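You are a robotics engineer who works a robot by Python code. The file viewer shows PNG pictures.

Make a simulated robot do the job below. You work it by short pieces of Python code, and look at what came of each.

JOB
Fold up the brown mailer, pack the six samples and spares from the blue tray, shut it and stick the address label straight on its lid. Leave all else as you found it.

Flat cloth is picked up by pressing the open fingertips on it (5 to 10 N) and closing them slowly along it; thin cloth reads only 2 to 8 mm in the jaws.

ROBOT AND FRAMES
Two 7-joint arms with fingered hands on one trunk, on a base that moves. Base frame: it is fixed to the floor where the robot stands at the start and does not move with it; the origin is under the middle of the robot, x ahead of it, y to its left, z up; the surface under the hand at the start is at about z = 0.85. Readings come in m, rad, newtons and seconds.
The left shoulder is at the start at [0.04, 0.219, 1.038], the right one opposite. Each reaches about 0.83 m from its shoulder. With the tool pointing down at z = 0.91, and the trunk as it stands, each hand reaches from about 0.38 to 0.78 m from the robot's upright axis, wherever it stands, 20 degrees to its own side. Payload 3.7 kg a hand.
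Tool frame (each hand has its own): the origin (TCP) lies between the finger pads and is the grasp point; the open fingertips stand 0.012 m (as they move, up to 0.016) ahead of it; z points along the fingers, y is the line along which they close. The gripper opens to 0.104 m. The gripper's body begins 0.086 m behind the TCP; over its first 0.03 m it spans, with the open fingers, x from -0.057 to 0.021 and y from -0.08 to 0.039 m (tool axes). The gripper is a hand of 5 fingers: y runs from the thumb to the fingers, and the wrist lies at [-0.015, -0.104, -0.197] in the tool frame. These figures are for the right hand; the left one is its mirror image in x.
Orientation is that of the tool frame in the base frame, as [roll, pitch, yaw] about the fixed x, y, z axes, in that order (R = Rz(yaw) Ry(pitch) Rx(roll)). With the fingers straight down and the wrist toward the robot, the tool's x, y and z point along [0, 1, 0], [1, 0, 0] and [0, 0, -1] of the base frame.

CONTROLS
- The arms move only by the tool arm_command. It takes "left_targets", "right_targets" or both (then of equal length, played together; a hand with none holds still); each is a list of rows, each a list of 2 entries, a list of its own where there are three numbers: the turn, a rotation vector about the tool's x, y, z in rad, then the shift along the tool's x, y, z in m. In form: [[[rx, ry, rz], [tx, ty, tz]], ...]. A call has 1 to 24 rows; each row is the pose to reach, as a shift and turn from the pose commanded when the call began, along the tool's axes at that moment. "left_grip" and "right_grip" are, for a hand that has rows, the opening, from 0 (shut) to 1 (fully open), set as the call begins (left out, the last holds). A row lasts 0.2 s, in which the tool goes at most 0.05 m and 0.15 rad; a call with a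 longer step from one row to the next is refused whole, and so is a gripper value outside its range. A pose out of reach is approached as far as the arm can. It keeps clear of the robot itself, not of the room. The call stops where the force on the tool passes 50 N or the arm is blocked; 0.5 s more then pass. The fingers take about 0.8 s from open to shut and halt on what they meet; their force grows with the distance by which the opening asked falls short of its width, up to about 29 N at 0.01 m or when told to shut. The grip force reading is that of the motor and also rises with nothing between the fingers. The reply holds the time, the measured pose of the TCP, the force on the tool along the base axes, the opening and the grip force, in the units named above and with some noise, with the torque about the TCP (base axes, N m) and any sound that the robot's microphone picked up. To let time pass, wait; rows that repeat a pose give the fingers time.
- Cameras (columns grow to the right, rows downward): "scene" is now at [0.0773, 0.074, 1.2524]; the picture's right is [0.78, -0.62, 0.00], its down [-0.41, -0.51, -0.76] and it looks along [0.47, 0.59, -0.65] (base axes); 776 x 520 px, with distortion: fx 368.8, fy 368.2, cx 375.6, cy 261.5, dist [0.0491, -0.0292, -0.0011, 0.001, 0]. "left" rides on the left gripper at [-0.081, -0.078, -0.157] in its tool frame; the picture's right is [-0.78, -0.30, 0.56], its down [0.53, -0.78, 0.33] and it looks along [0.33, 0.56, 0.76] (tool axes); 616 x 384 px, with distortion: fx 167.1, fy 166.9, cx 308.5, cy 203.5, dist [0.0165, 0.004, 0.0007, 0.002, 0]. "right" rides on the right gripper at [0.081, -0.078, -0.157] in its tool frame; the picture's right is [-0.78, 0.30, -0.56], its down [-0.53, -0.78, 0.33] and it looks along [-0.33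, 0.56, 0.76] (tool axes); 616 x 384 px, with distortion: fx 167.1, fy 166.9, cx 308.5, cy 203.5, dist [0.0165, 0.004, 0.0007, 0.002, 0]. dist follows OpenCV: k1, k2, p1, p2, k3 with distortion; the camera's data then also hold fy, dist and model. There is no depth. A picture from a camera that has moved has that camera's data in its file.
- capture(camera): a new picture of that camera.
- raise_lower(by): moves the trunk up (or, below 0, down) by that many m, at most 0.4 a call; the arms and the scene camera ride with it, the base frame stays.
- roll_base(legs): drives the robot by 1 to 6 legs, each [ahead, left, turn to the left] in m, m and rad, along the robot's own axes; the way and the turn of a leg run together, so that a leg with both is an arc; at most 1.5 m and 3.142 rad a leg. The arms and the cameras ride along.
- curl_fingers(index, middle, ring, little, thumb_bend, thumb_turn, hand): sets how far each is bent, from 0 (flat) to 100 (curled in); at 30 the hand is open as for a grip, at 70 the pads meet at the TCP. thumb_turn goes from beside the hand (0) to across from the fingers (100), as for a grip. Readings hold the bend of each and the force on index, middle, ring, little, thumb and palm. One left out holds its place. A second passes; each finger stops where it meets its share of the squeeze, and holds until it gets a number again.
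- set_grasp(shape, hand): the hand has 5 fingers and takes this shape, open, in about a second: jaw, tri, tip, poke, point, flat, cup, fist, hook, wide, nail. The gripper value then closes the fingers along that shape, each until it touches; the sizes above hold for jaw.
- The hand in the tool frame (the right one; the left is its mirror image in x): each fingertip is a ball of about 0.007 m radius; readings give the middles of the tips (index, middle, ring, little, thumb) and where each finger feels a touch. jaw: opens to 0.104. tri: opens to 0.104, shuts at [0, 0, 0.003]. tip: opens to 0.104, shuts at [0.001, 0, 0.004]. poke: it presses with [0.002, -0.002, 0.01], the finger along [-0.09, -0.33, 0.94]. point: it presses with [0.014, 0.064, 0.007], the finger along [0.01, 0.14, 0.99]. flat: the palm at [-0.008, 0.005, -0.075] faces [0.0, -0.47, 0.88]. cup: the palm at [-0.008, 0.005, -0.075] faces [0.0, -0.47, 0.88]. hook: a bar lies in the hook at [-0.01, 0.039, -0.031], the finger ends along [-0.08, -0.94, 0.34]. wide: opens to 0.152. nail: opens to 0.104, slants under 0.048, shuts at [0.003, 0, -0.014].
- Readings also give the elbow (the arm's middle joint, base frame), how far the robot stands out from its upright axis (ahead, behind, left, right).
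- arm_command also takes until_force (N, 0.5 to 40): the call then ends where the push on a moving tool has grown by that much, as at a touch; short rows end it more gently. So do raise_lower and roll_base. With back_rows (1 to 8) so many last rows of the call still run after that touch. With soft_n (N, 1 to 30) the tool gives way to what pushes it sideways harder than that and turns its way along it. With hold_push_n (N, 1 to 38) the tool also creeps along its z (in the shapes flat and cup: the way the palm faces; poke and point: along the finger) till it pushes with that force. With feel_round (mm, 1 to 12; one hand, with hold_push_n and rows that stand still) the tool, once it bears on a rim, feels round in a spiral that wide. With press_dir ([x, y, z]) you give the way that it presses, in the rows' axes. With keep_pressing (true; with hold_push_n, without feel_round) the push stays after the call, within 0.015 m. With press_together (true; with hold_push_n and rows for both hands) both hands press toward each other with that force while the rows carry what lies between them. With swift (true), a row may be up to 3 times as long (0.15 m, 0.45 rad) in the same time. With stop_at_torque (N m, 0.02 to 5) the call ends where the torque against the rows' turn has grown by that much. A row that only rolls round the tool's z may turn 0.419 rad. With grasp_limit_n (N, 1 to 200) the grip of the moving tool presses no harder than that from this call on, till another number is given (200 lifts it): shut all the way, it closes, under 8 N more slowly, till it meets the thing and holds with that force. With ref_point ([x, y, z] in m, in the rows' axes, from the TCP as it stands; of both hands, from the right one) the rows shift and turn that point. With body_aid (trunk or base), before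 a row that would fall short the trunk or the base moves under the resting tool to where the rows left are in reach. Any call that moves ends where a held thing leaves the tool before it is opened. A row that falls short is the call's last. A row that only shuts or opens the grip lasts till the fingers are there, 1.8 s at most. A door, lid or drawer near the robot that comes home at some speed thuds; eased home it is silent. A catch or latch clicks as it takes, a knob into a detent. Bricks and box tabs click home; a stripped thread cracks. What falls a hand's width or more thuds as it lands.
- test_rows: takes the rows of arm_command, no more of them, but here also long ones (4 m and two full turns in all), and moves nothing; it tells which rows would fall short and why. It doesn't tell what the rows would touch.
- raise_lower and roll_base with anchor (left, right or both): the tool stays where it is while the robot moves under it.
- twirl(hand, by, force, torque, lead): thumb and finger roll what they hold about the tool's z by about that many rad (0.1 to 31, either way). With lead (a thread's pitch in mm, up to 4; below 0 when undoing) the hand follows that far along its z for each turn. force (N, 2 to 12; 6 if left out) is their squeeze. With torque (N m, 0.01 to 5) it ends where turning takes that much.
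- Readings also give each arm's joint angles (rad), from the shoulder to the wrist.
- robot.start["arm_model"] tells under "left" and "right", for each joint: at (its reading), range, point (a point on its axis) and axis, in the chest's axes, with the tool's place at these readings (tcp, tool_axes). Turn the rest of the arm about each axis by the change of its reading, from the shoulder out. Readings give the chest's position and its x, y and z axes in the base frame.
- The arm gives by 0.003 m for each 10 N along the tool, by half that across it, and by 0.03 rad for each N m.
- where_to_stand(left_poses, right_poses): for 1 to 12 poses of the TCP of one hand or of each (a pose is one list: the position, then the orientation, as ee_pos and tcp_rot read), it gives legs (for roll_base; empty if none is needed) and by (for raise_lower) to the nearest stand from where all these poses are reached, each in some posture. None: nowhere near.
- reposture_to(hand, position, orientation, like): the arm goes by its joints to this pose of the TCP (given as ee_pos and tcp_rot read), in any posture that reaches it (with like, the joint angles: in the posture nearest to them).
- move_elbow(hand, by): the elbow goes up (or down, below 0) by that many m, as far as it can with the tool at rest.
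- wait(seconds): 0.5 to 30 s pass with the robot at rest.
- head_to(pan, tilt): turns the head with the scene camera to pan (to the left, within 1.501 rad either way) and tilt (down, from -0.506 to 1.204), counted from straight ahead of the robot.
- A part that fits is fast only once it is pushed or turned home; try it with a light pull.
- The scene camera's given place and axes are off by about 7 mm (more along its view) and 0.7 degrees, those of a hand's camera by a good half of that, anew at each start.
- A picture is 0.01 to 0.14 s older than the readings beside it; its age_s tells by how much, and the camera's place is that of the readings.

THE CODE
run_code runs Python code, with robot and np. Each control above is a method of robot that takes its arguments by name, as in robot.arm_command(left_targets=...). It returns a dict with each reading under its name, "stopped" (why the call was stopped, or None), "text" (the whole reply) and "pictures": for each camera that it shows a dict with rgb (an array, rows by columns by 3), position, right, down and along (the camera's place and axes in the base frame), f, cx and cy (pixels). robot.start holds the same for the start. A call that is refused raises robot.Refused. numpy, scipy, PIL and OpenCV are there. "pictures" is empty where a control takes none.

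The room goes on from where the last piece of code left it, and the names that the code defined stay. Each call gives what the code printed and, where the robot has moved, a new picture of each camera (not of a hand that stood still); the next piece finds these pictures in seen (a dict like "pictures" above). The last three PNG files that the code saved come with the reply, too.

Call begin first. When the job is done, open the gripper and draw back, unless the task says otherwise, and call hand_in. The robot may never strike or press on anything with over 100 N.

Request:
begin()

```text
The code runs in /workdir/runs/start0.
t: 0.0
left_ee_pos: [0.3627, 0.4557, 1.1155]
left_tcp_rot: [-3.141, 0.0, 1.572]
left_ft_force: [-0.6, -0.4, 0.5]
left_wrist_torque: [0.01, 0.0, -0.04]
left_finger_gap: 0.1037
left_gripper_force: 0.0
left_shape: jaw
left_bend: [30.0, 30.0, 30.0, 30.0, 30.0, 97.0]
left_finger forces: [0.0, 0.0, 0.0, 0.0, 0.0, 0.1]
left_fingertips: [[-0.0064, 0.0575, 0.0028], [0.011, 0.0586, 0.004], [0.0274, 0.0599, -0.0001], [0.0423, 0.0567, -0.0182], [-0.0002, -0.0598, 0.0024]]
left_joint angles: [0.394, 1.967, 0.199, 1.714, 1.943, -1.452, 0.209]
left_elbow: [0.0104, 0.5127, 1.1627]
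right_ee_pos: [0.4199, 0.074, 1.1129]
right_tcp_rot: [3.141, 0.001, 1.571]
right_ft_force: [0.3, -0.7, -0.2]
right_wrist_torque: [-0.02, -0.02, 0.01]
right_finger_gap: 0.1038
right_gripper_force: 0.2
right_shape: jaw
right_bend: [30.0, 30.0, 30.0, 30.0, 30.0, 97.0]
right_finger forces: [0.0, 0.0, 0.0, 0.1, 0.0, 0.0]
right_fingertips: [[0.0064, 0.0587, 0.002], [-0.0108, 0.0592, 0.0036], [-0.0283, 0.0588, 0.0001], [-0.0438, 0.0565, -0.0196], [0.0003, -0.0588, 0.0015]]
right_joint angles: [2.176, 0.075, -1.346, 1.492, -1.63, 1.787, -1.735]
right_elbow: [0.3004, -0.2216, 1.2222]
trunk travel left (down, up): [-0.275, 0.196]
robot x, y, heading: [-0.0003, 0.0008, 0.001]
stands out: [0.496, 0.41, 0.582, 0.282]
chest position: [0.0004, 0.0019, 1.0373]
chest axes: [[1.0, 0.0, -0.0005], [0.0, 1.0, -0.0023], [0.0005, 0.0023, 1.0]]
head pan, tilt: [0.897, 0.707]
at 0 s; pictures: scene, right, left
```

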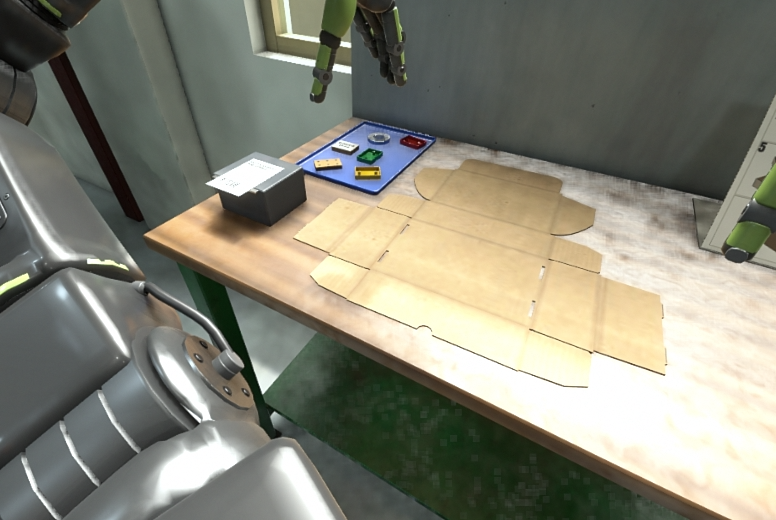

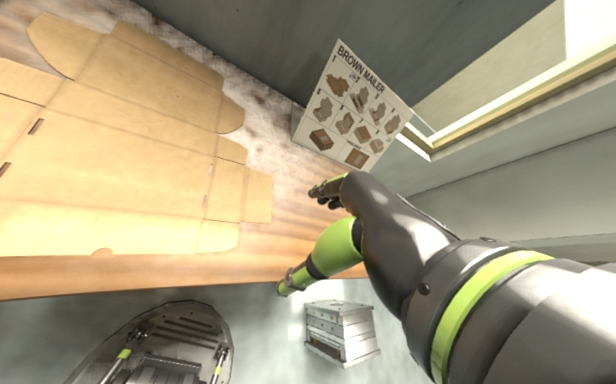

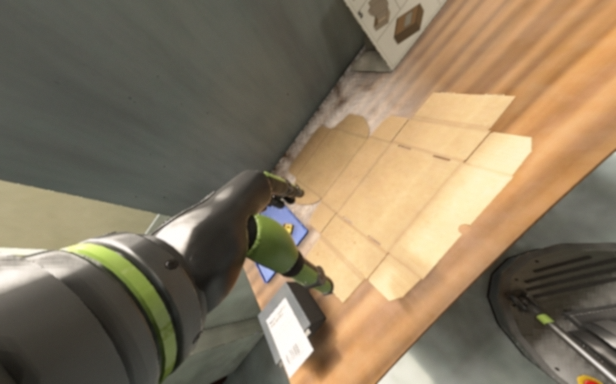

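```python
import numpy as np, cv2, os
from PIL import Image
print(robot.start.keys())
for k,v in robot.start['pictures'].items():
    print(k,{a:(b if a!='rgb' else b.shape) for a,b in v.items()})
print(robot.start['arm_model'])
r=robot.head_to(pan=-0.25,tilt=0.45)
print(r['text'])
print(os.getcwd())
```

```text
dict_keys(['stopped', 'text', 't', 'left_ee_pos', 'left_tcp_rot', 'left_ft_force', 'left_wrist_torque', 'left_finger_gap', 'left_gripper_force', 'left_shape', 'left_bend', 'left_finger forces', 'left_fingertips', 'left_joint angles', 'left_elbow', 'right_ee_pos', 'right_tcp_rot', 'right_ft_force', 'right_wrist_torque', 'right_finger_gap', 'right_gripper_force', 'right_shape', 'right_bend', 'right_finger forces', 'right_fingertips', 'right_joint angles', 'right_elbow', 'trunk travel left (down, up)', 'robot x, y, heading', 'stands out', 'chest position', 'chest axes', 'head pan, tilt', 'pictures', 'arm_model'])
scene {'position': array([0.0773, 0.074 , 1.2524]), 'right': array([ 0.7813, -0.6242,  0.0011]), 'down': array([-0.4057, -0.5091, -0.7591]), 'along': array([ 0.4744,  0.5926, -0.6509]), 'f': 368.8, 'cx': 375.6, 'cy': 261.5, 'fy': 368.2, 'dist': array([ 0.0491, -0.0292, -0.0011,  0.001 ,  0.    ]), 'model': 'radial', 'age_s': 0.042, 'rgb': (520, 776, 3)}
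right {'position': array([0.3418, 0.1547, 1.271 ]), 'right': array([ 0.2977, -0.7759,  0.5563]), 'down': array([-0.7769, -0.5355, -0.3311]), 'along': array([ 0.5548, -0.3337, -0.7621]), 'f': 167.1, 'cx': 308.5, 'cy': 203.5, 'fy': 166.9, 'dist': array([0.0165, 0.004 , 0.0007, 0.002 , 0.    ]), 'model': 'radial', 'age_s': 0.035, 'rgb': (384, 616, 3)}
left {'position': array([0.2835, 0.3741, 1.2718]), 'right': array([-0.2965, -0.7753, -0.5577]), 'down': array([-0.7763,  0.5357, -0.3321]), 'along': array([ 0.5562,  0.3345, -0.7608]), 'f': 167.1, 'cx': 308.5, 'cy': 203.5, 'fy': 166.9, 'dist': array([0.0165, 0.004 , 0.0007, 0.002 , 0.    ]), 'model': 'radial', 'age_s': 0.043, 'rgb': (384, 616, 3)}
{'left': {'at': [0.39444, 1.96786, 0.19967, 1.71339, 1.94185, -1.45142, 0.20909], 'range': [[-1.15192, 2.96706], [-0.40143, 2.56563], [-2.56563, 2.56563], [0.03491, 2.51327], [-2.86234, 2.86234], [-2.00713, 2.00713], [-3.00197, 3.00197]], 'point': [[0.0395, 0.1482, 0.001], [0.0395, 0.2167, 0.0011], [0.0254, 0.3044, 0.0353], [0.009, 0.5074, 0.1259], [0.0878, 0.5059, 0.1804], [0.2565, 0.4645, 0.2778], [0.2896, 0.4647, 0.2339]], 'axis': [[0.0, -1.0, -0.0023], [0.9231, -0.0009, 0.3847], [0.1487, -0.9214, -0.3591], [0.5307, 0.3808, -0.7572], [-0.847, 0.208, -0.4891], [-0.1657, -0.9777, -0.129], [-0.6023, -0.0032, 0.7983]], 'slides': [False, False, False, False, False, False, False], 'tcp': [0.361, 0.4503, 0.0806], 'tool_axes': [[0.0, 1.0, 0.004], [1.0, 0.0, 0.0006], [0.0006, 0.004, -1.0]]}, 'right': {'at': [2.17573, 0.07418, -1.34635, 1.49191, -1.63014, 1.78687, -1.73416], 'range': [[-1.15192, 2.96706], [-0.40143, 2.56563], [-2.56563, 2.56563], [0.03491, 2.51327], [-2.86234, 2.86234], [-2.00713, 2.00713], [-3.00197, 3.00197]], 'point': [[0.0395, -0.1531, 0.0002], [0.0395, -0.2216, 0.0001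], [0.1176, -0.2288, 0.0541], [0.2983, -0.2261, 0.1846], [0.3146, -0.1389, 0.2208], [0.3141, 0.0528, 0.2747], [0.3472, 0.0529, 0.2308]], 'axis': [[0.0, -1.0, -0.0023], [0.569, 0.0019, -0.8223], [0.8201, -0.0755, 0.5673], [-0.5683, -0.2237, 0.7918], [-0.0023, 0.9627, 0.2704], [-0.7877, 0.1648, -0.5936], [0.6022, 0.003, -0.7983]], 'slides': [False, False, False, False, False, False, False], 'tcp': [0.4187, 0.0685, 0.0775], 'tool_axes': [[0.0, 1.0, 0.0037], [1.0, 0.0, 0.0005], [0.0005, 0.0037, -1.0]]}}
t: 1.8
left_ee_pos: [0.3626, 0.4562, 1.1153]
left_tcp_rot: [-3.141, 0.002, 1.572]
left_ft_force: [-0.5, -0.2, 0.2]
left_wrist_torque: [0.0, 0.03, -0.02]
left_finger_gap: 0.1037
left_gripper_force: 0.0
left_shape: jaw
left_bend: [30.0, 30.0, 30.0, 30.0, 30.0, 97.0]
left_finger forces: [0.0, 0.0, 0.0, 0.0, 0.1, 0.0]
left_fingertips: [[-0.0064, 0.0575, 0.0028], [0.011, 0.0586, 0.004], [0.0274, 0.0599, -0.0001], [0.0423, 0.0567, -0.0182], [-0.0002, -0.0598, 0.0024]]
left_joint angles: [0.396, 1.967, 0.199, 1.712, 1.941, -1.452, 0.208]
left_elbow: [0.0104, 0.5127, 1.1627]
right_ee_pos: [0.4198, 0.0744, 1.1131]
right_tcp_rot: [3.141, 0.001, 1.571]
right_ft_force: [-0.3, -0.8, -0.7]
right_wrist_torque: [0.02, -0.04, -0.04]
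right_finger_gap: 0.1038
right_gripper_force: 0.2
right_shape: jaw
right_bend: [30.0, 30.0, 30.0, 30.0, 30.0, 97.0]
right_finger forces: [0.0, 0.1, 0.1, 0.0, 0.0, 0.1]
right_fingertips: [[0.0064, 0.0587, 0.002], [-0.0108, 0.0592, 0.0036], [-0.0283, 0.0588, 0.0001], [-0.0438, 0.0565, -0.0196], [0.0003, -0.0588, 0.0015]]
right_joint angles: [2.176, 0.072, -1.347, 1.489, -1.63, 1.787, -1.735]
right_elbow: [0.3004, -0.2216, 1.2222]
trunk travel left (down, up): [-0.275, 0.196]
robot x, y, heading: [-0.0003, 0.0008, 0.001]
stands out: [0.496, 0.41, 0.582, 0.282]
chest position: [0.0004, 0.0019, 1.0373]
chest axes: [[1.0, 0.0, -0.0005], [0.0, 1.0, -0.0023], [0.0005, 0.0023, 1.0]]
head pan, tilt: [-0.248, 0.452]
/workdir/runs/start0
at 2 s; pictures: scene
```

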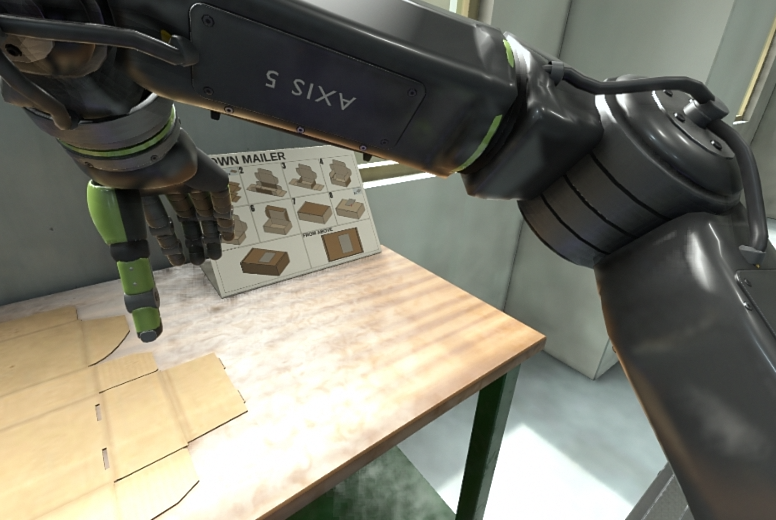

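```python
from scipy.spatial.transform import Rotation as Rot
import time
np.set_printoptions(precision=4,suppress=True,linewidth=160)
def K(p): return np.array([[p['f'],0,p['cx']],[0,p.get('fy',p['f']),p['cy']],[0,0,1.]])
def Rc(p): return np.array([p['right'],p['down'],p['along']])
def ray(p,u,v):
    n=cv2.undistortPoints(np.array([[[u,v]]],float),K(p),np.array(p['dist'],float))[0,0]
    d=Rc(p).T@np.array([n[0],n[1],1.]); return d/np.linalg.norm(d)
def onz(p,u,v,z):
    d=ray(p,u,v); o=np.array(p['position']); return o+d*(z-o[2])/d[2]
def proj(p,P):
    P=np.atleast_2d(np.array(P,float)); c=(P-np.array(p['position']))@Rc(p).T
    x=c[:,0]/c[:,2]; y=c[:,1]/c[:,2]; k1,k2,p1,p2,k3=p['dist']; r2=x*x+y*y
    s=1+k1*r2+k2*r2**2+k3*r2**3
    xd=x*s+2*p1*x*y+p2*(r2+2*x*x); yd=y*s+p1*(r2+2*y*y)+2*p2*x*y
    out=np.stack([xd*p['f']+p['cx'],yd*p.get('fy',p['f'])+p['cy']],1)
    out[(c[:,2]<0.01)|(r2>(2.0 if p['f']>300 else 8))]=-1000
    return out
def tri(obs):
    A=np.zeros((3,3));b=np.zeros(3)
    for p,u,v in obs:
        d=ray(p,u,v);M=np.eye(3)-np.outer(d,d);A+=M;b+=M@np.array(p['position'])
    X=np.linalg.solve(A,b)
    return X,[float(np.linalg.norm(np.cross(ray(p,u,v),X-p['position']))) for p,u,v in obs]
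def top(p,z,x0,x1,y0,y1,res=0.001,grid=0.05):
    xs=np.arange(x1,x0,-res); ys=np.arange(y1,y0,-res)
    X,Y=np.meshgrid(xs,ys,indexing='ij')
    uv=proj(p,np.stack([X.ravel(),Y.ravel(),np.full(X.size,z)],1)).astype(np.float32)
    im=cv2.remap(p['rgb'],uv[:,0].reshape(X.shape),uv[:,1].reshape(X.shape),cv2.INTER_CUBIC)
    if grid:
        for x in np.arange(np.ceil(x0/grid)*grid,x1,grid):
            r=int(round((x1-x)/res)); cv2.line(im,(0,r),(12,r),(255,0,0),1); cv2.putText(im,'%.2f'%x,(14,r+4),0,0.35,(255,0,0),1)
            for y in np.arange(np.ceil(y0/grid)*grid,y1,grid):
                c=int(round((y1-y)/res)); cv2.drawMarker(im,(c,r),(255,0,0),cv2.MARKER_CROSS,5,1)
        for y in np.arange(np.ceil(y0/grid)*grid,y1,grid):
            c=int(round((y1-y)/res)); cv2.putText(im,'%.2f'%y,(c-14,12),0,0.35,(255,0,0),1)
    return im
def save(im,n): Image.fromarray(im).save(n+'.png')
def crop(p,u0,v0,u1,v1,s=4,n=None):
    im=cv2.resize(p['rgb'][v0:v1,u0:u1],None,fx=s,fy=s,interpolation=cv2.INTER_CUBIC)
    if n: save(im,n)
    return im
P0=robot.start['pictures']
save(top(P0['scene'],0.85,0.1,0.85,-0.3,0.95),'a')
save(top(P0['right'],0.85,0.1,0.85,-0.3,0.95),'b')
crop(seen['scene'],200,135,400,300,5,'c');
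```

```text
at 2 s; pictures: a.png, b.png, c.png
```

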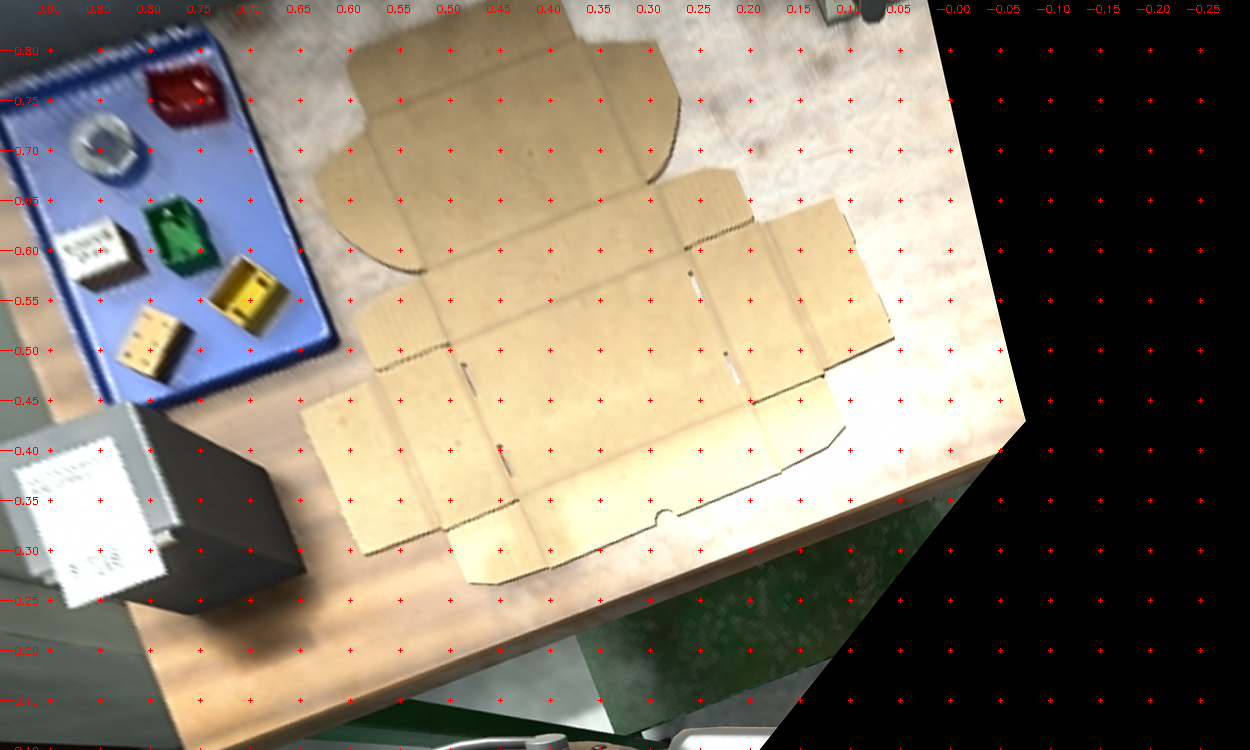

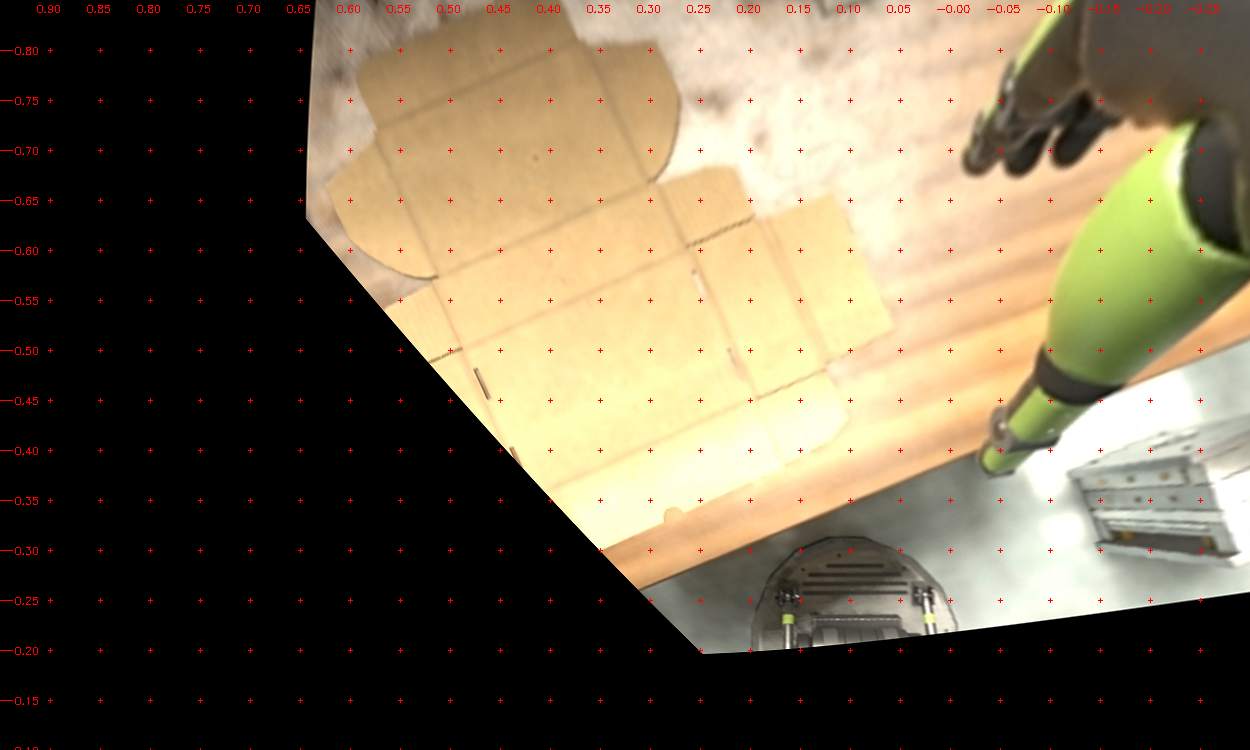

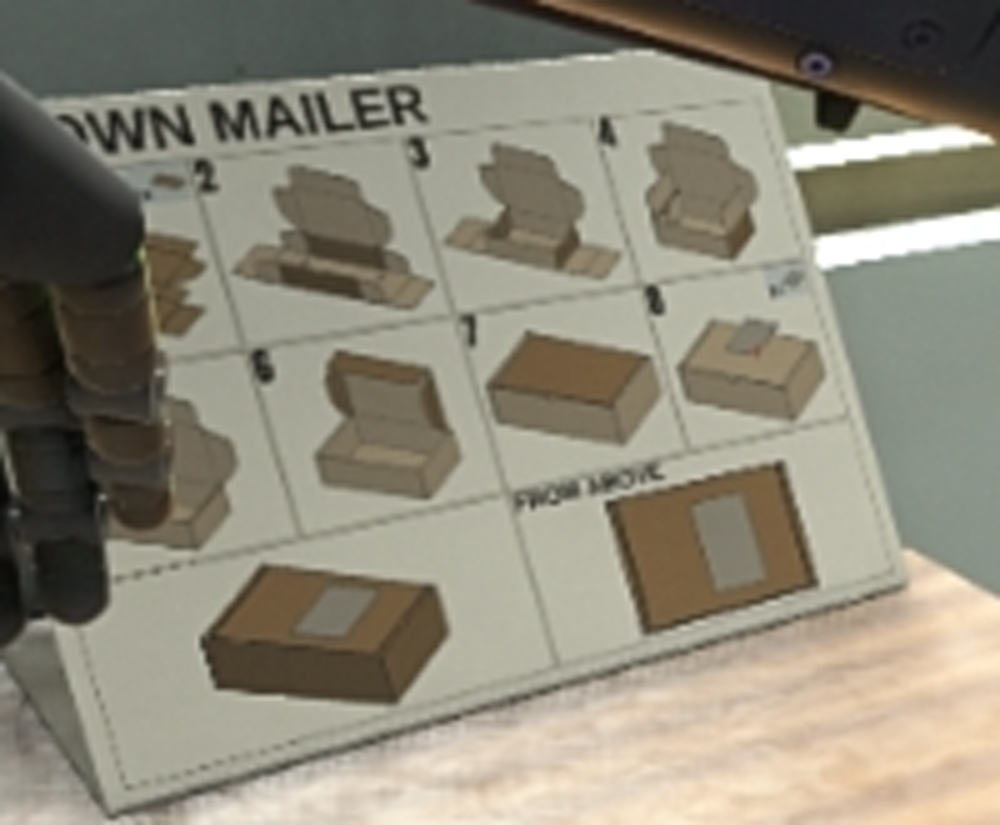

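```python
S1=seen['scene']; S0=P0['scene']; R0=P0['right']; L0=P0['left']
print('card',onz(S1,222,297,.85),onz(S1,381,252,.85))
print('card top', tri([(S1,354,143),(R0,412,112)]))
print('card bl', tri([(S1,222,297),(R0,293,141),(L0,391,70)]))
print('table corner R',onz(S1,546,338,.85),'L',onz(S0,144,237,.85),'far L',onz(S0,353,118,.85), 'far', onz(S0,680,190,.85))
# table height by triangulating blank features
for o in [[(S0,424,327),(R0,103,249),(L0,461,229)],[(S0,666,374),(R0,272,222),(L0,515,96)],[(S0,588,386),(L0,532,138)],[(S0,294,238),(L0,344,302)]]:
    print(tri(o))
last=r
def st(r=None):
    global last
    if r is not None: last=r
    return last
def pose(h,r=None):
    r=r or last
    return np.array(r[h+'_ee_pos']),Rot.from_euler('xyz',r[h+'_tcp_rot']).as_matrix()
print(last['right_ee_pos'],last['right_tcp_rot'])
print([m for m in dir(robot) if not m.startswith('_')])
```

```text
card [0.878 0.133 0.85 ] [ 1.0264 -0.2685  0.85  ]
card top (array([ 1.1878, -0.2265,  1.1071]), [0.01486401425864394, 0.014864014258643943])
card bl (array([0.8283, 0.1237, 0.8673]), [0.009240158068293413, 0.0073795293114928984, 0.006728807119885893])
table corner R [ 0.58   -0.4642  0.85  ] L [0.0883 0.7509 0.85  ] far L [0.7343 1.0055 0.85  ] far [1.0164 0.2212 0.85  ]
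(array([0.3388, 0.2852, 0.8488]), [0.00525304919549764, 0.003963459243970827, 0.0017288424750642217])
(array([0.5277, 0.0521, 0.8411]), [0.0031893237272948446, 0.0029172487991040567, 0.0012488268246665542])
(array([0.431 , 0.1046, 0.8456]), [0.0014659292146878735, 0.0014659292146878766])
(array([0.2938, 0.5632, 0.8621]), [0.006043250816790997, 0.0060432508167907895])
[0.4198, 0.0744, 1.1131] [3.141, 0.001, 1.571]
['Refused', 'start']
at 2 s; pictures: none, as the robot has not moved
```

```python
CMD={h:pose(h) for h in('left','right')}
def rv(R): return Rot.from_matrix(R).as_rotvec()
def RV(v): return Rot.from_rotvec(v).as_matrix()
def Rz(a): return RV([0,0,a])
def Ry(a): return RV([0,a,0])
def Rx(a): return RV([a,0,0])
D=np.radians
RDOWN=np.array([[0,1,0],[1,0,0],[0,0,-1.]]).T
def interp(a,b,n):
    w=rv(a[1].T@b[1])
    return [(a[0]+(b[0]-a[0])*t,a[1]@RV(w*t)) for t in np.arange(1,n+1)/n]
def nsteps(a,b,v,w): return max(1,int(np.ceil(max(np.linalg.norm(b[0]-a[0])/v,np.linalg.norm(rv(a[1].T@b[1]))/w)-1e-6)))
def rows_of(base,poses): return [[rv(base[1].T@R).tolist(),(base[1].T@(p-base[0])).tolist()] for p,R in poses]
def brief(r,hs=('left','right')):
    for h in hs:
        print(' ',h[0].upper(),'p',np.array(r[h+'_ee_pos']),'F',r[h+'_ft_force'],'gap',r[h+'_finger_gap'],'ff',r[h+'_finger forces'])
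    if r['stopped']: print('  STOPPED:',r['stopped'])
def sync():
    for h in('left','right'): CMD[h]=pose(h)
def play(paths,grips=None,quiet=False,**kw):
    n=len(next(iter(paths.values()))); i=0
    while i<n:
        a={}
        for h,ps in paths.items():
            a[h+'_targets']=rows_of(CMD[h],ps[i:i+24])
            if grips and h in grips and i==0: a[h+'_grip']=grips[h]
        r=st(robot.arm_command(**a,**kw))
        for h,ps in paths.items():
            CMD[h]=ps[i:i+24][-1]
            m=pose(h)
            if r['stopped'] or kw.get('hold_push_n') or kw.get('soft_n'): CMD[h]=m
            elif np.linalg.norm(m[0]-CMD[h][0])>0.012 or np.linalg.norm(rv(m[1].T@CMD[h][1]))>0.08:
                print('  !! off',h,m[0]-CMD[h][0],rv(CMD[h][1]@m[1].T)); print(r['text'].split('\nt:')[0][:400] if not r['text'].startswith('t:') else r['text'].split('\n')[-1]); CMD[h]=m
        if r['stopped']: break
        i+=24
    if not quiet: brief(r,list(paths))
    return r
def go(h,p=None,R=None,v=0.04,w=0.12,grip=None,hold=0,**kw):
    a=CMD[h]; b=(np.array(p,float) if p is not None else a[0], R if R is not None else a[1])
    ps=interp(a,b,nsteps(a,b,v,w))+[b]*hold
    return play({h:ps},{h:grip} if grip is not None else None,**kw)
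def test(h,p,R):
    r=robot.test_rows(**{h+'_targets':rows_of(CMD[h],[(np.array(p,float),R)])}); return r['text']
def cap(c): return robot.capture(camera=c)['pictures'][c]
# hand cam
CAMR=np.array([[-0.78,0.30,-0.56],[-0.53,-0.78,0.33],[-0.33,0.56,0.76]]); CAMP=np.array([0.081,-0.078,-0.157])
Rt=Rz(D(10))@Ry(D(-35))@RDOWN
print(Rt@CAMR[2], Rt@CAMP)
print(test('right',[0.76,-0.12,1.0],Rt))
```

```text
[ 0.9384 -0.1696 -0.3014] [-0.1657  0.053   0.0839]
every row is in reach
right fingertips at the last pose, as now bent (base frame): [[0.807, -0.107, 1.032], [0.811, -0.124, 1.031], [0.812, -0.141, 1.035], [0.802, -0.158, 1.049], [0.713, -0.13, 0.965]]
at 2 s; pictures: scene
```

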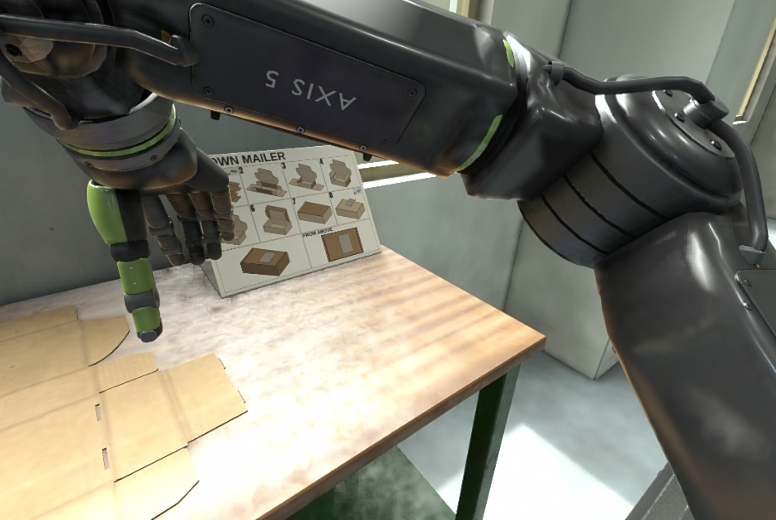

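```python
r=go('right',[0.76,-0.13,1.02],Rt)
p=cap('right'); print(p['position'])
crop(p,150,40,466,280,4,'a');
```

```text
R p [ 0.7636 -0.1315  1.0189] F [0.7, 0.4, -0.1] gap 0.1037 ff [0.0, 0.0, 0.0, 0.0, 0.1, 0.0]
[ 0.5968 -0.0775  1.1029]
at 4 s; pictures: scene, right, a.png
```

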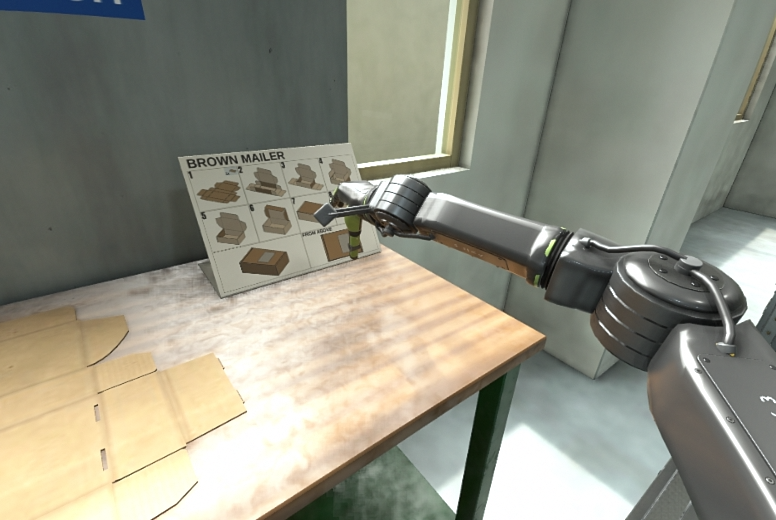

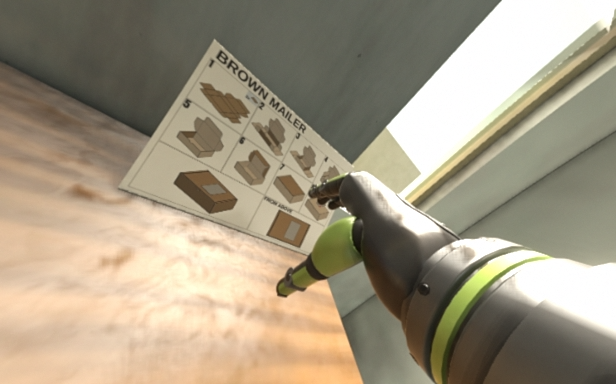

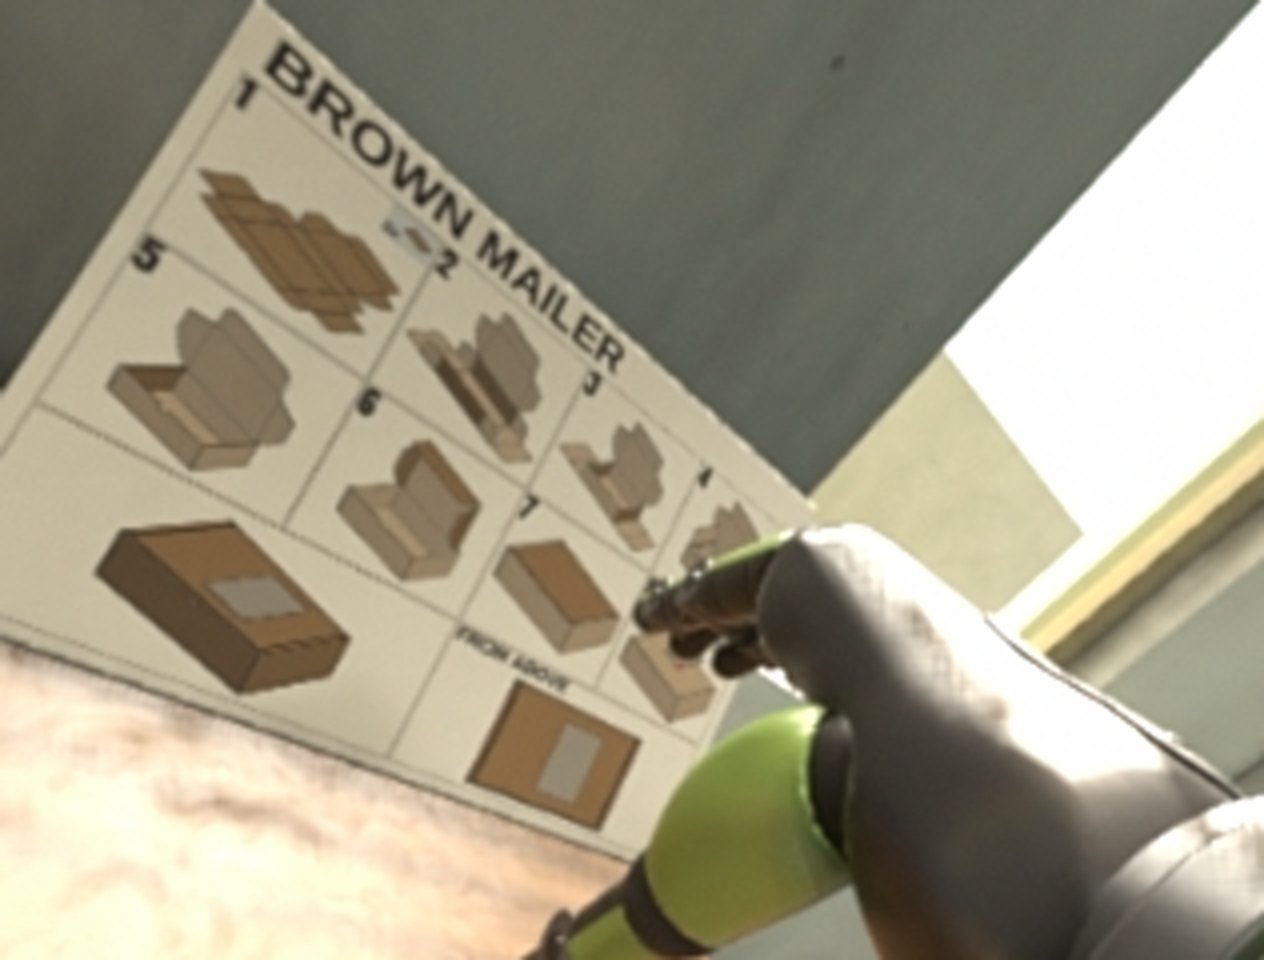

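```python
S2=cap('scene')
def rect(p,pts,W=1300,H=900):
    n=cv2.undistortPoints(np.array([pts],float),K(p),np.array(p['dist'],float))[0]
    Hm=cv2.getPerspectiveTransform(np.float32([[0,0],[W,0],[W,H],[0,H]]),np.float32(n))
    g=np.stack(np.meshgrid(np.arange(W),np.arange(H)),-1).reshape(-1,1,2).astype(np.float32)
    q=cv2.perspectiveTransform(g,Hm)[:,0]
    Pw=np.c_[q,np.ones(len(q))]@np.linalg.inv(Rc(p)).T+p['position']
    uv=proj(p,Pw).astype(np.float32)
    return cv2.remap(p['rgb'],uv[:,0].reshape(H,W),uv[:,1].reshape(H,W),cv2.INTER_LANCZOS4)
save(rect(S2,[(178,157),(351,143),(381,252),(222,297)]),'a')
r=go('right',[0.80,-0.22,1.03],Rt)
p=cap('right')
crop(p,100,20,416,280,4,'b');
```

```text
Traceback (most recent call last):
  File "code6", line 11, in <module>
    save(rect(S2,[(178,157),(351,143),(381,252),(222,297)]),'a')
         ~~~~^^^^^^^^^^^^^^^^^^^^^^^^^^^^^^^^^^^^^^^^^^^^^^
  File "code6", line 5, in rect
    Hm=cv2.getPerspectiveTransform(np.float32([[0,0],[W,0],[W,H],[0,H]]),np.float32(n))
cv2.error: OpenCV(4.12.0) /io/opencv/modules/imgproc/src/imgwarp.cpp:3565: error: (-215:Assertion failed) src.checkVector(2, CV_32F) == 4 && dst.checkVector(2, CV_32F) == 4 in function 'getPerspectiveTransform'
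at 4 s; pictures: none, as the robot has not moved
```

```python
def rect(p,pts,W=1300,H=900):
    n=cv2.undistortPoints(np.array(pts,float).reshape(-1,1,2),K(p),np.array(p['dist'],float)).reshape(-1,2)
    Hm=cv2.getPerspectiveTransform(np.float32([[0,0],[W,0],[W,H],[0,H]]),np.float32(n))
    g=np.stack(np.meshgrid(np.arange(W),np.arange(H)),-1).reshape(-1,1,2).astype(np.float32)
    q=cv2.perspectiveTransform(g,Hm)[:,0]
    Pw=np.c_[q,np.ones(len(q))]@np.linalg.inv(Rc(p)).T+p['position']
    uv=proj(p,Pw).astype(np.float32)
    return cv2.remap(p['rgb'],uv[:,0].reshape(H,W),uv[:,1].reshape(H,W),cv2.INTER_LANCZOS4)
save(rect(S2,[(178,157),(351,143),(381,252),(222,297)]),'a')
print(test('right',[0.82,-0.25,1.03],Rt))
r=go('right',[0.81,-0.25,1.03],Rt)
p=cap('right')
crop(p,100,20,416,280,4,'b');
```

```text
right hand would fall short: row 1 (row 1: joint 7 at its end (1 is at the shoulder); short by 0.016 m and 0.0 rad; another posture of the arm reaches the last pose; with body_aid the robot looks for a place from which the rows are in reach)
right fingertips at the last pose, as now bent (base frame): [[0.867, -0.237, 1.062], [0.871, -0.254, 1.061], [0.872, -0.271, 1.065], [0.862, -0.288, 1.079], [0.773, -0.26, 0.995]]
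  R p [ 0.8085 -0.2519  1.029 ] F [0.1, 0.5, 0.5] gap 0.1037 ff [0.1, 0.0, 0.0, 0.1, 0.0, 0.0]
at 7 s; pictures: scene, right, a.png, b.png
```

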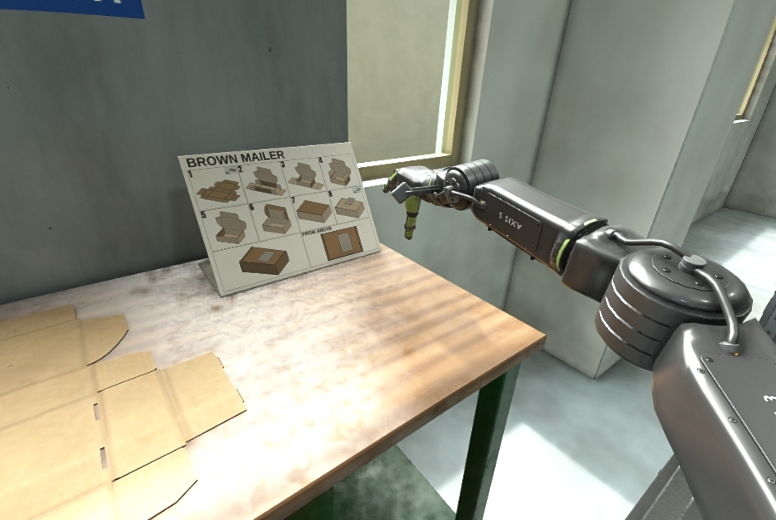

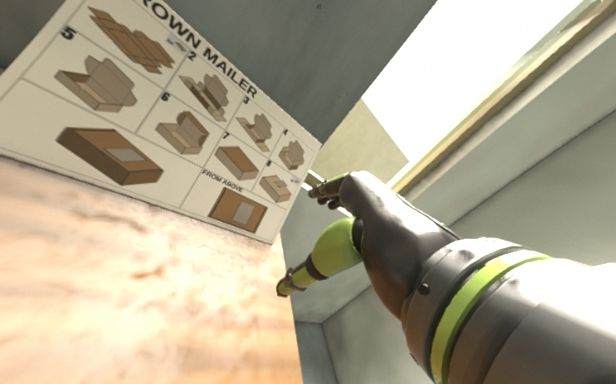

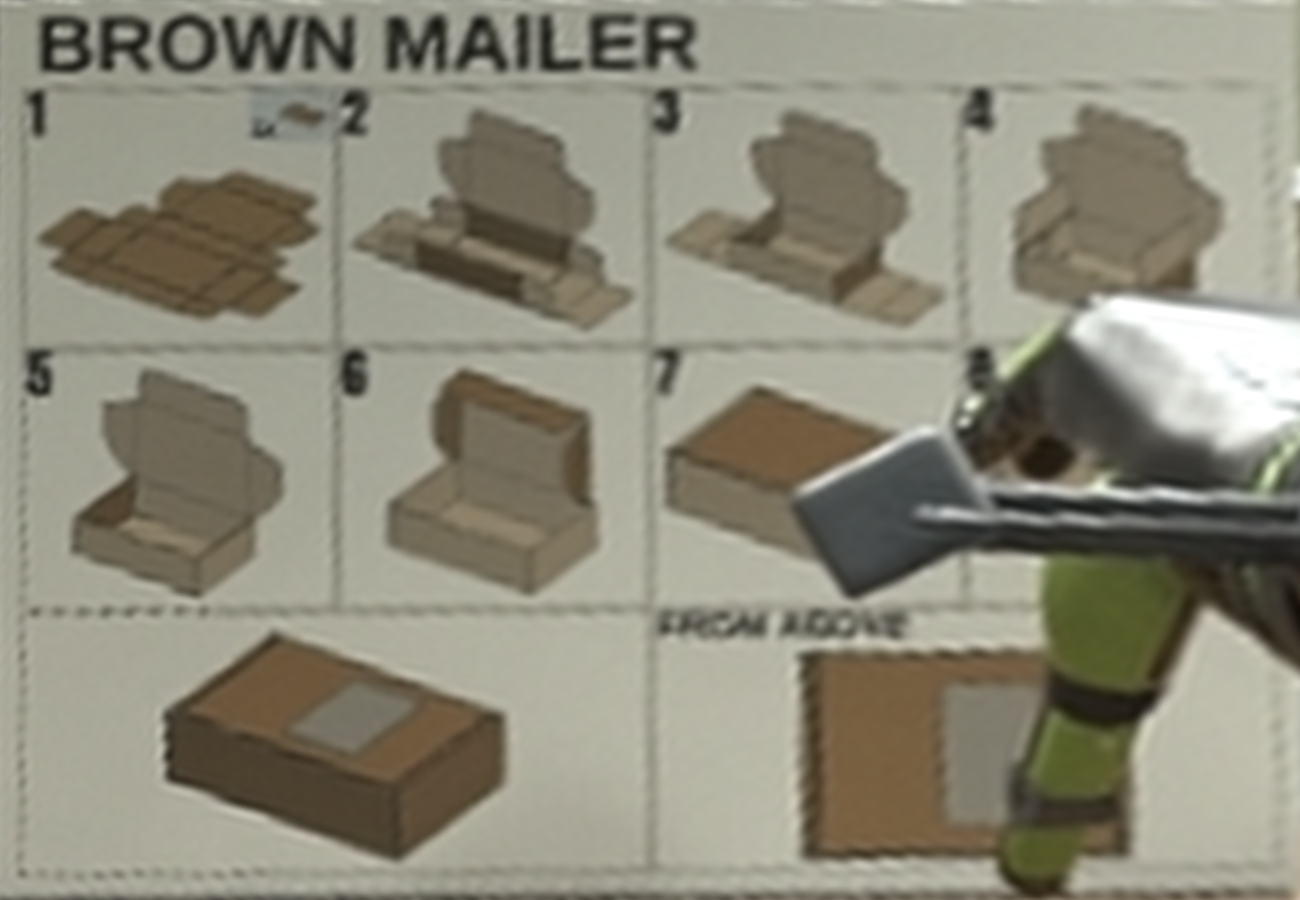

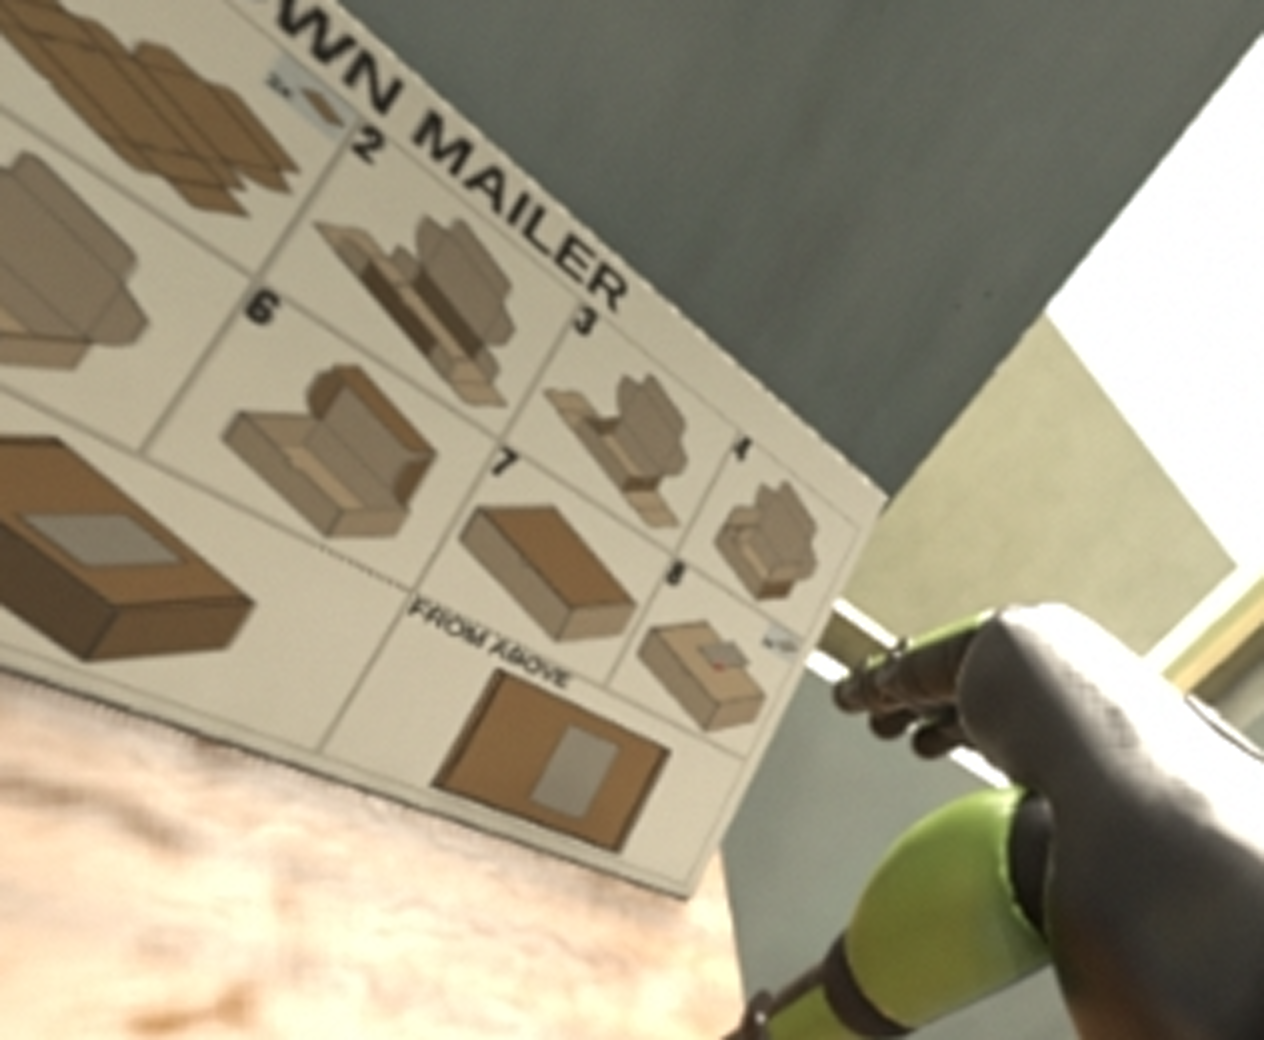

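```python
for z in (0.1,0.2,0.3): print(onz(R0,190,301,z))
r=go('right',[0.42,-0.30,1.12],RDOWN)
r=go('left',[0.42,0.30,1.12],RDOWN)
print(r['stands out'])
th=D(22.5)
# arc leg: way and turn run together, so use two legs
r=st(robot.roll_base(legs=[[0,0,th],[-0.0,0.137,0]])); sync()
print(r['text'])
r=st(robot.head_to(pan=0,tilt=0.75))
```

```text
[0.2538 0.0692 0.1   ]
[0.2613 0.0765 0.2   ]
[0.2689 0.0838 0.3   ]
  R p [ 0.4171 -0.2966  1.121 ] F [0.0, -0.9, 0.1] gap 0.1037 ff [0.0, 0.0, 0.0, 0.0, 0.0, 0.1]
  L p [0.419  0.2989 1.1186] F [-0.5, -0.2, 0.4] gap 0.1037 ff [0.1, 0.0, 0.0, 0.0, 0.0, 0.1]
[0.494, 0.41, 0.524, 0.562]
t: 14.7
left_ee_pos: [0.2172, 0.5665, 1.1186]
left_tcp_rot: [3.14, 0.003, 1.965]
left_ft_force: [0.3, -0.2, -0.5]
left_wrist_torque: [-0.01, 0.0, 0.01]
left_finger_gap: 0.1037
left_gripper_force: 0.1
left_shape: jaw
left_bend: [30.0, 30.0, 30.0, 30.0, 30.0, 97.0]
left_finger forces: [0.1, 0.0, 0.1, 0.0, 0.1, 0.1]
left_fingertips: [[-0.0064, 0.0575, 0.0028], [0.011, 0.0586, 0.004], [0.0274, 0.0599, -0.0001], [0.0423, 0.0567, -0.0182], [-0.0002, -0.0598, 0.0024]]
left_joint angles: [0.002, 2.318, 0.471, 1.836, 2.091, -1.157, 0.564]
left_elbow: [-0.1694, 0.5618, 1.2575]
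right_ee_pos: [0.4448, 0.0153, 1.1218]
right_tcp_rot: [3.139, -0.003, 1.96]
right_ft_force: [0.0, 0.4, -0.6]
right_wrist_torque: [-0.03, 0.01, 0.01]
right_finger_gap: 0.1037
right_gripper_force: 0.1
right_shape: jaw
right_bend: [30.0, 30.0, 30.0, 30.0, 30.0, 97.0]
right_finger forces: [0.0, 0.1, 0.1, 0.0, 0.1, 0.0]
right_fingertips: [[0.0064, 0.0587, 0.002], [-0.0108, 0.0592, 0.0036], [-0.0283, 0.0588, 0.0001], [-0.0438, 0.0565, -0.0196], [0.0003, -0.0588, 0.0015]]
right_joint angles: [2.47, 1.1, -1.693, 1.838, -1.435, 1.639, -2.398]
right_elbow: [0.2664, -0.2718, 1.1653]
trunk travel left (down, up): [-0.274, 0.197]
robot x, y, heading: [-0.0578, 0.1257, 0.391]
stands out: [0.494, 0.41, 0.526, 0.56]
chest position: [-0.0539, 0.1301, 1.0357]
chest axes: [[0.9231, 0.3845, -0.0002], [-0.3845, 0.9231, -0.001], [-0.0002, 0.001, 1.0]]
head pan, tilt: [-0.248, 0.452]
at 16 s; pictures: scene, right, left
```

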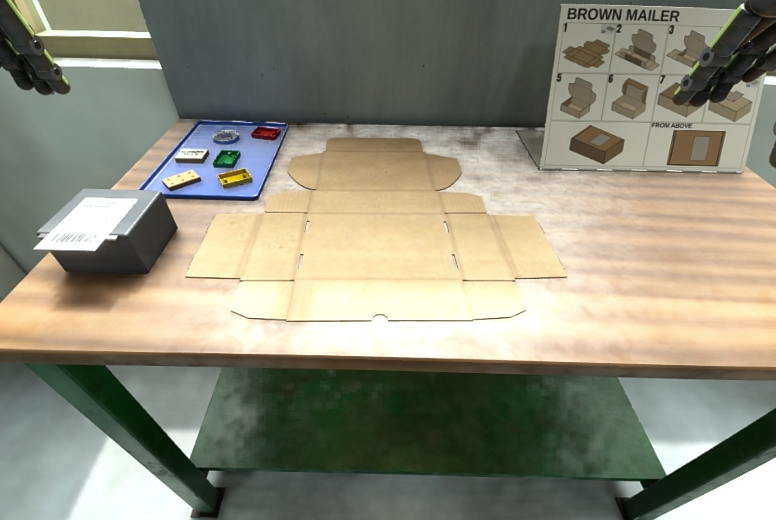

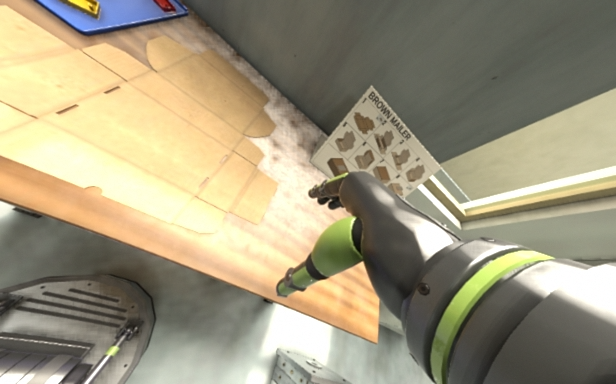

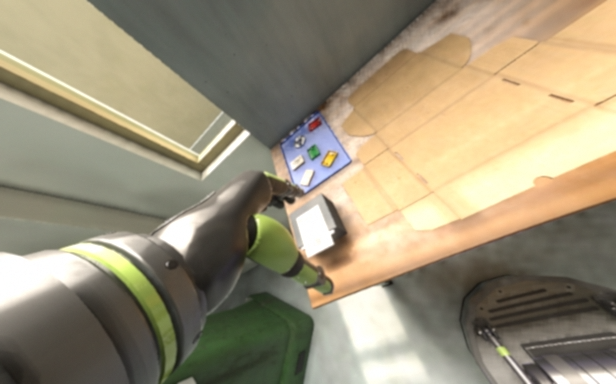

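```python
WR=Rz(D(22.5)); WO=np.array([0.475,0.345,0.85])
def toW(p): return WR.T@(np.array(p,float)-WO)
def frW(p): return WR@np.array(p,float)+WO
def pose(h,r=None):
    r=r or last
    return toW(r[h+'_ee_pos']),WR.T@Rot.from_euler('xyz',r[h+'_tcp_rot']).as_matrix()
def picW(p):
    q=dict(p); q['position']=toW(p['position'])
    for k in('right','down','along'): q[k]=WR.T@np.array(p[k])
    return q
def cap(c,n=1):
    ps=[robot.capture(camera=c)['pictures'][c] for i in range(n)]
    q=picW(ps[-1])
    if n>1:
        q['rgb']=np.mean([p['rgb'] for p in ps],0).astype(np.uint8)
        q['position']=toW(np.mean([p['position'] for p in ps],0))
    return q
def force(h,r=None): return WR.T@np.array((r or last)[h+'_ft_force'])
def brief(r,hs=('left','right')):
    for h in hs:
        print(' ',h[0].upper(),'p',pose(h,r)[0],'F',force(h,r).round(1),'gap',r[h+'_finger_gap'],'ff',r[h+'_finger forces'])
    if r['stopped']: print('  STOPPED:',r['stopped'])
    for l in r['text'].split('\n'):
        if 'sound' in l or 'heard' in l or 'click' in l: print('  ',l)
sync()
S3=cap('scene',3)
print(S3['position'])
save(top(S3,0.002,-0.2,0.42,-0.35,0.35,res=0.0005),'a')
crop(S3,20,110,300,290,5,'b');
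```

```text
[-0.4619  0.0014  0.398 ]
at 16 s; pictures: a.png, b.png
```

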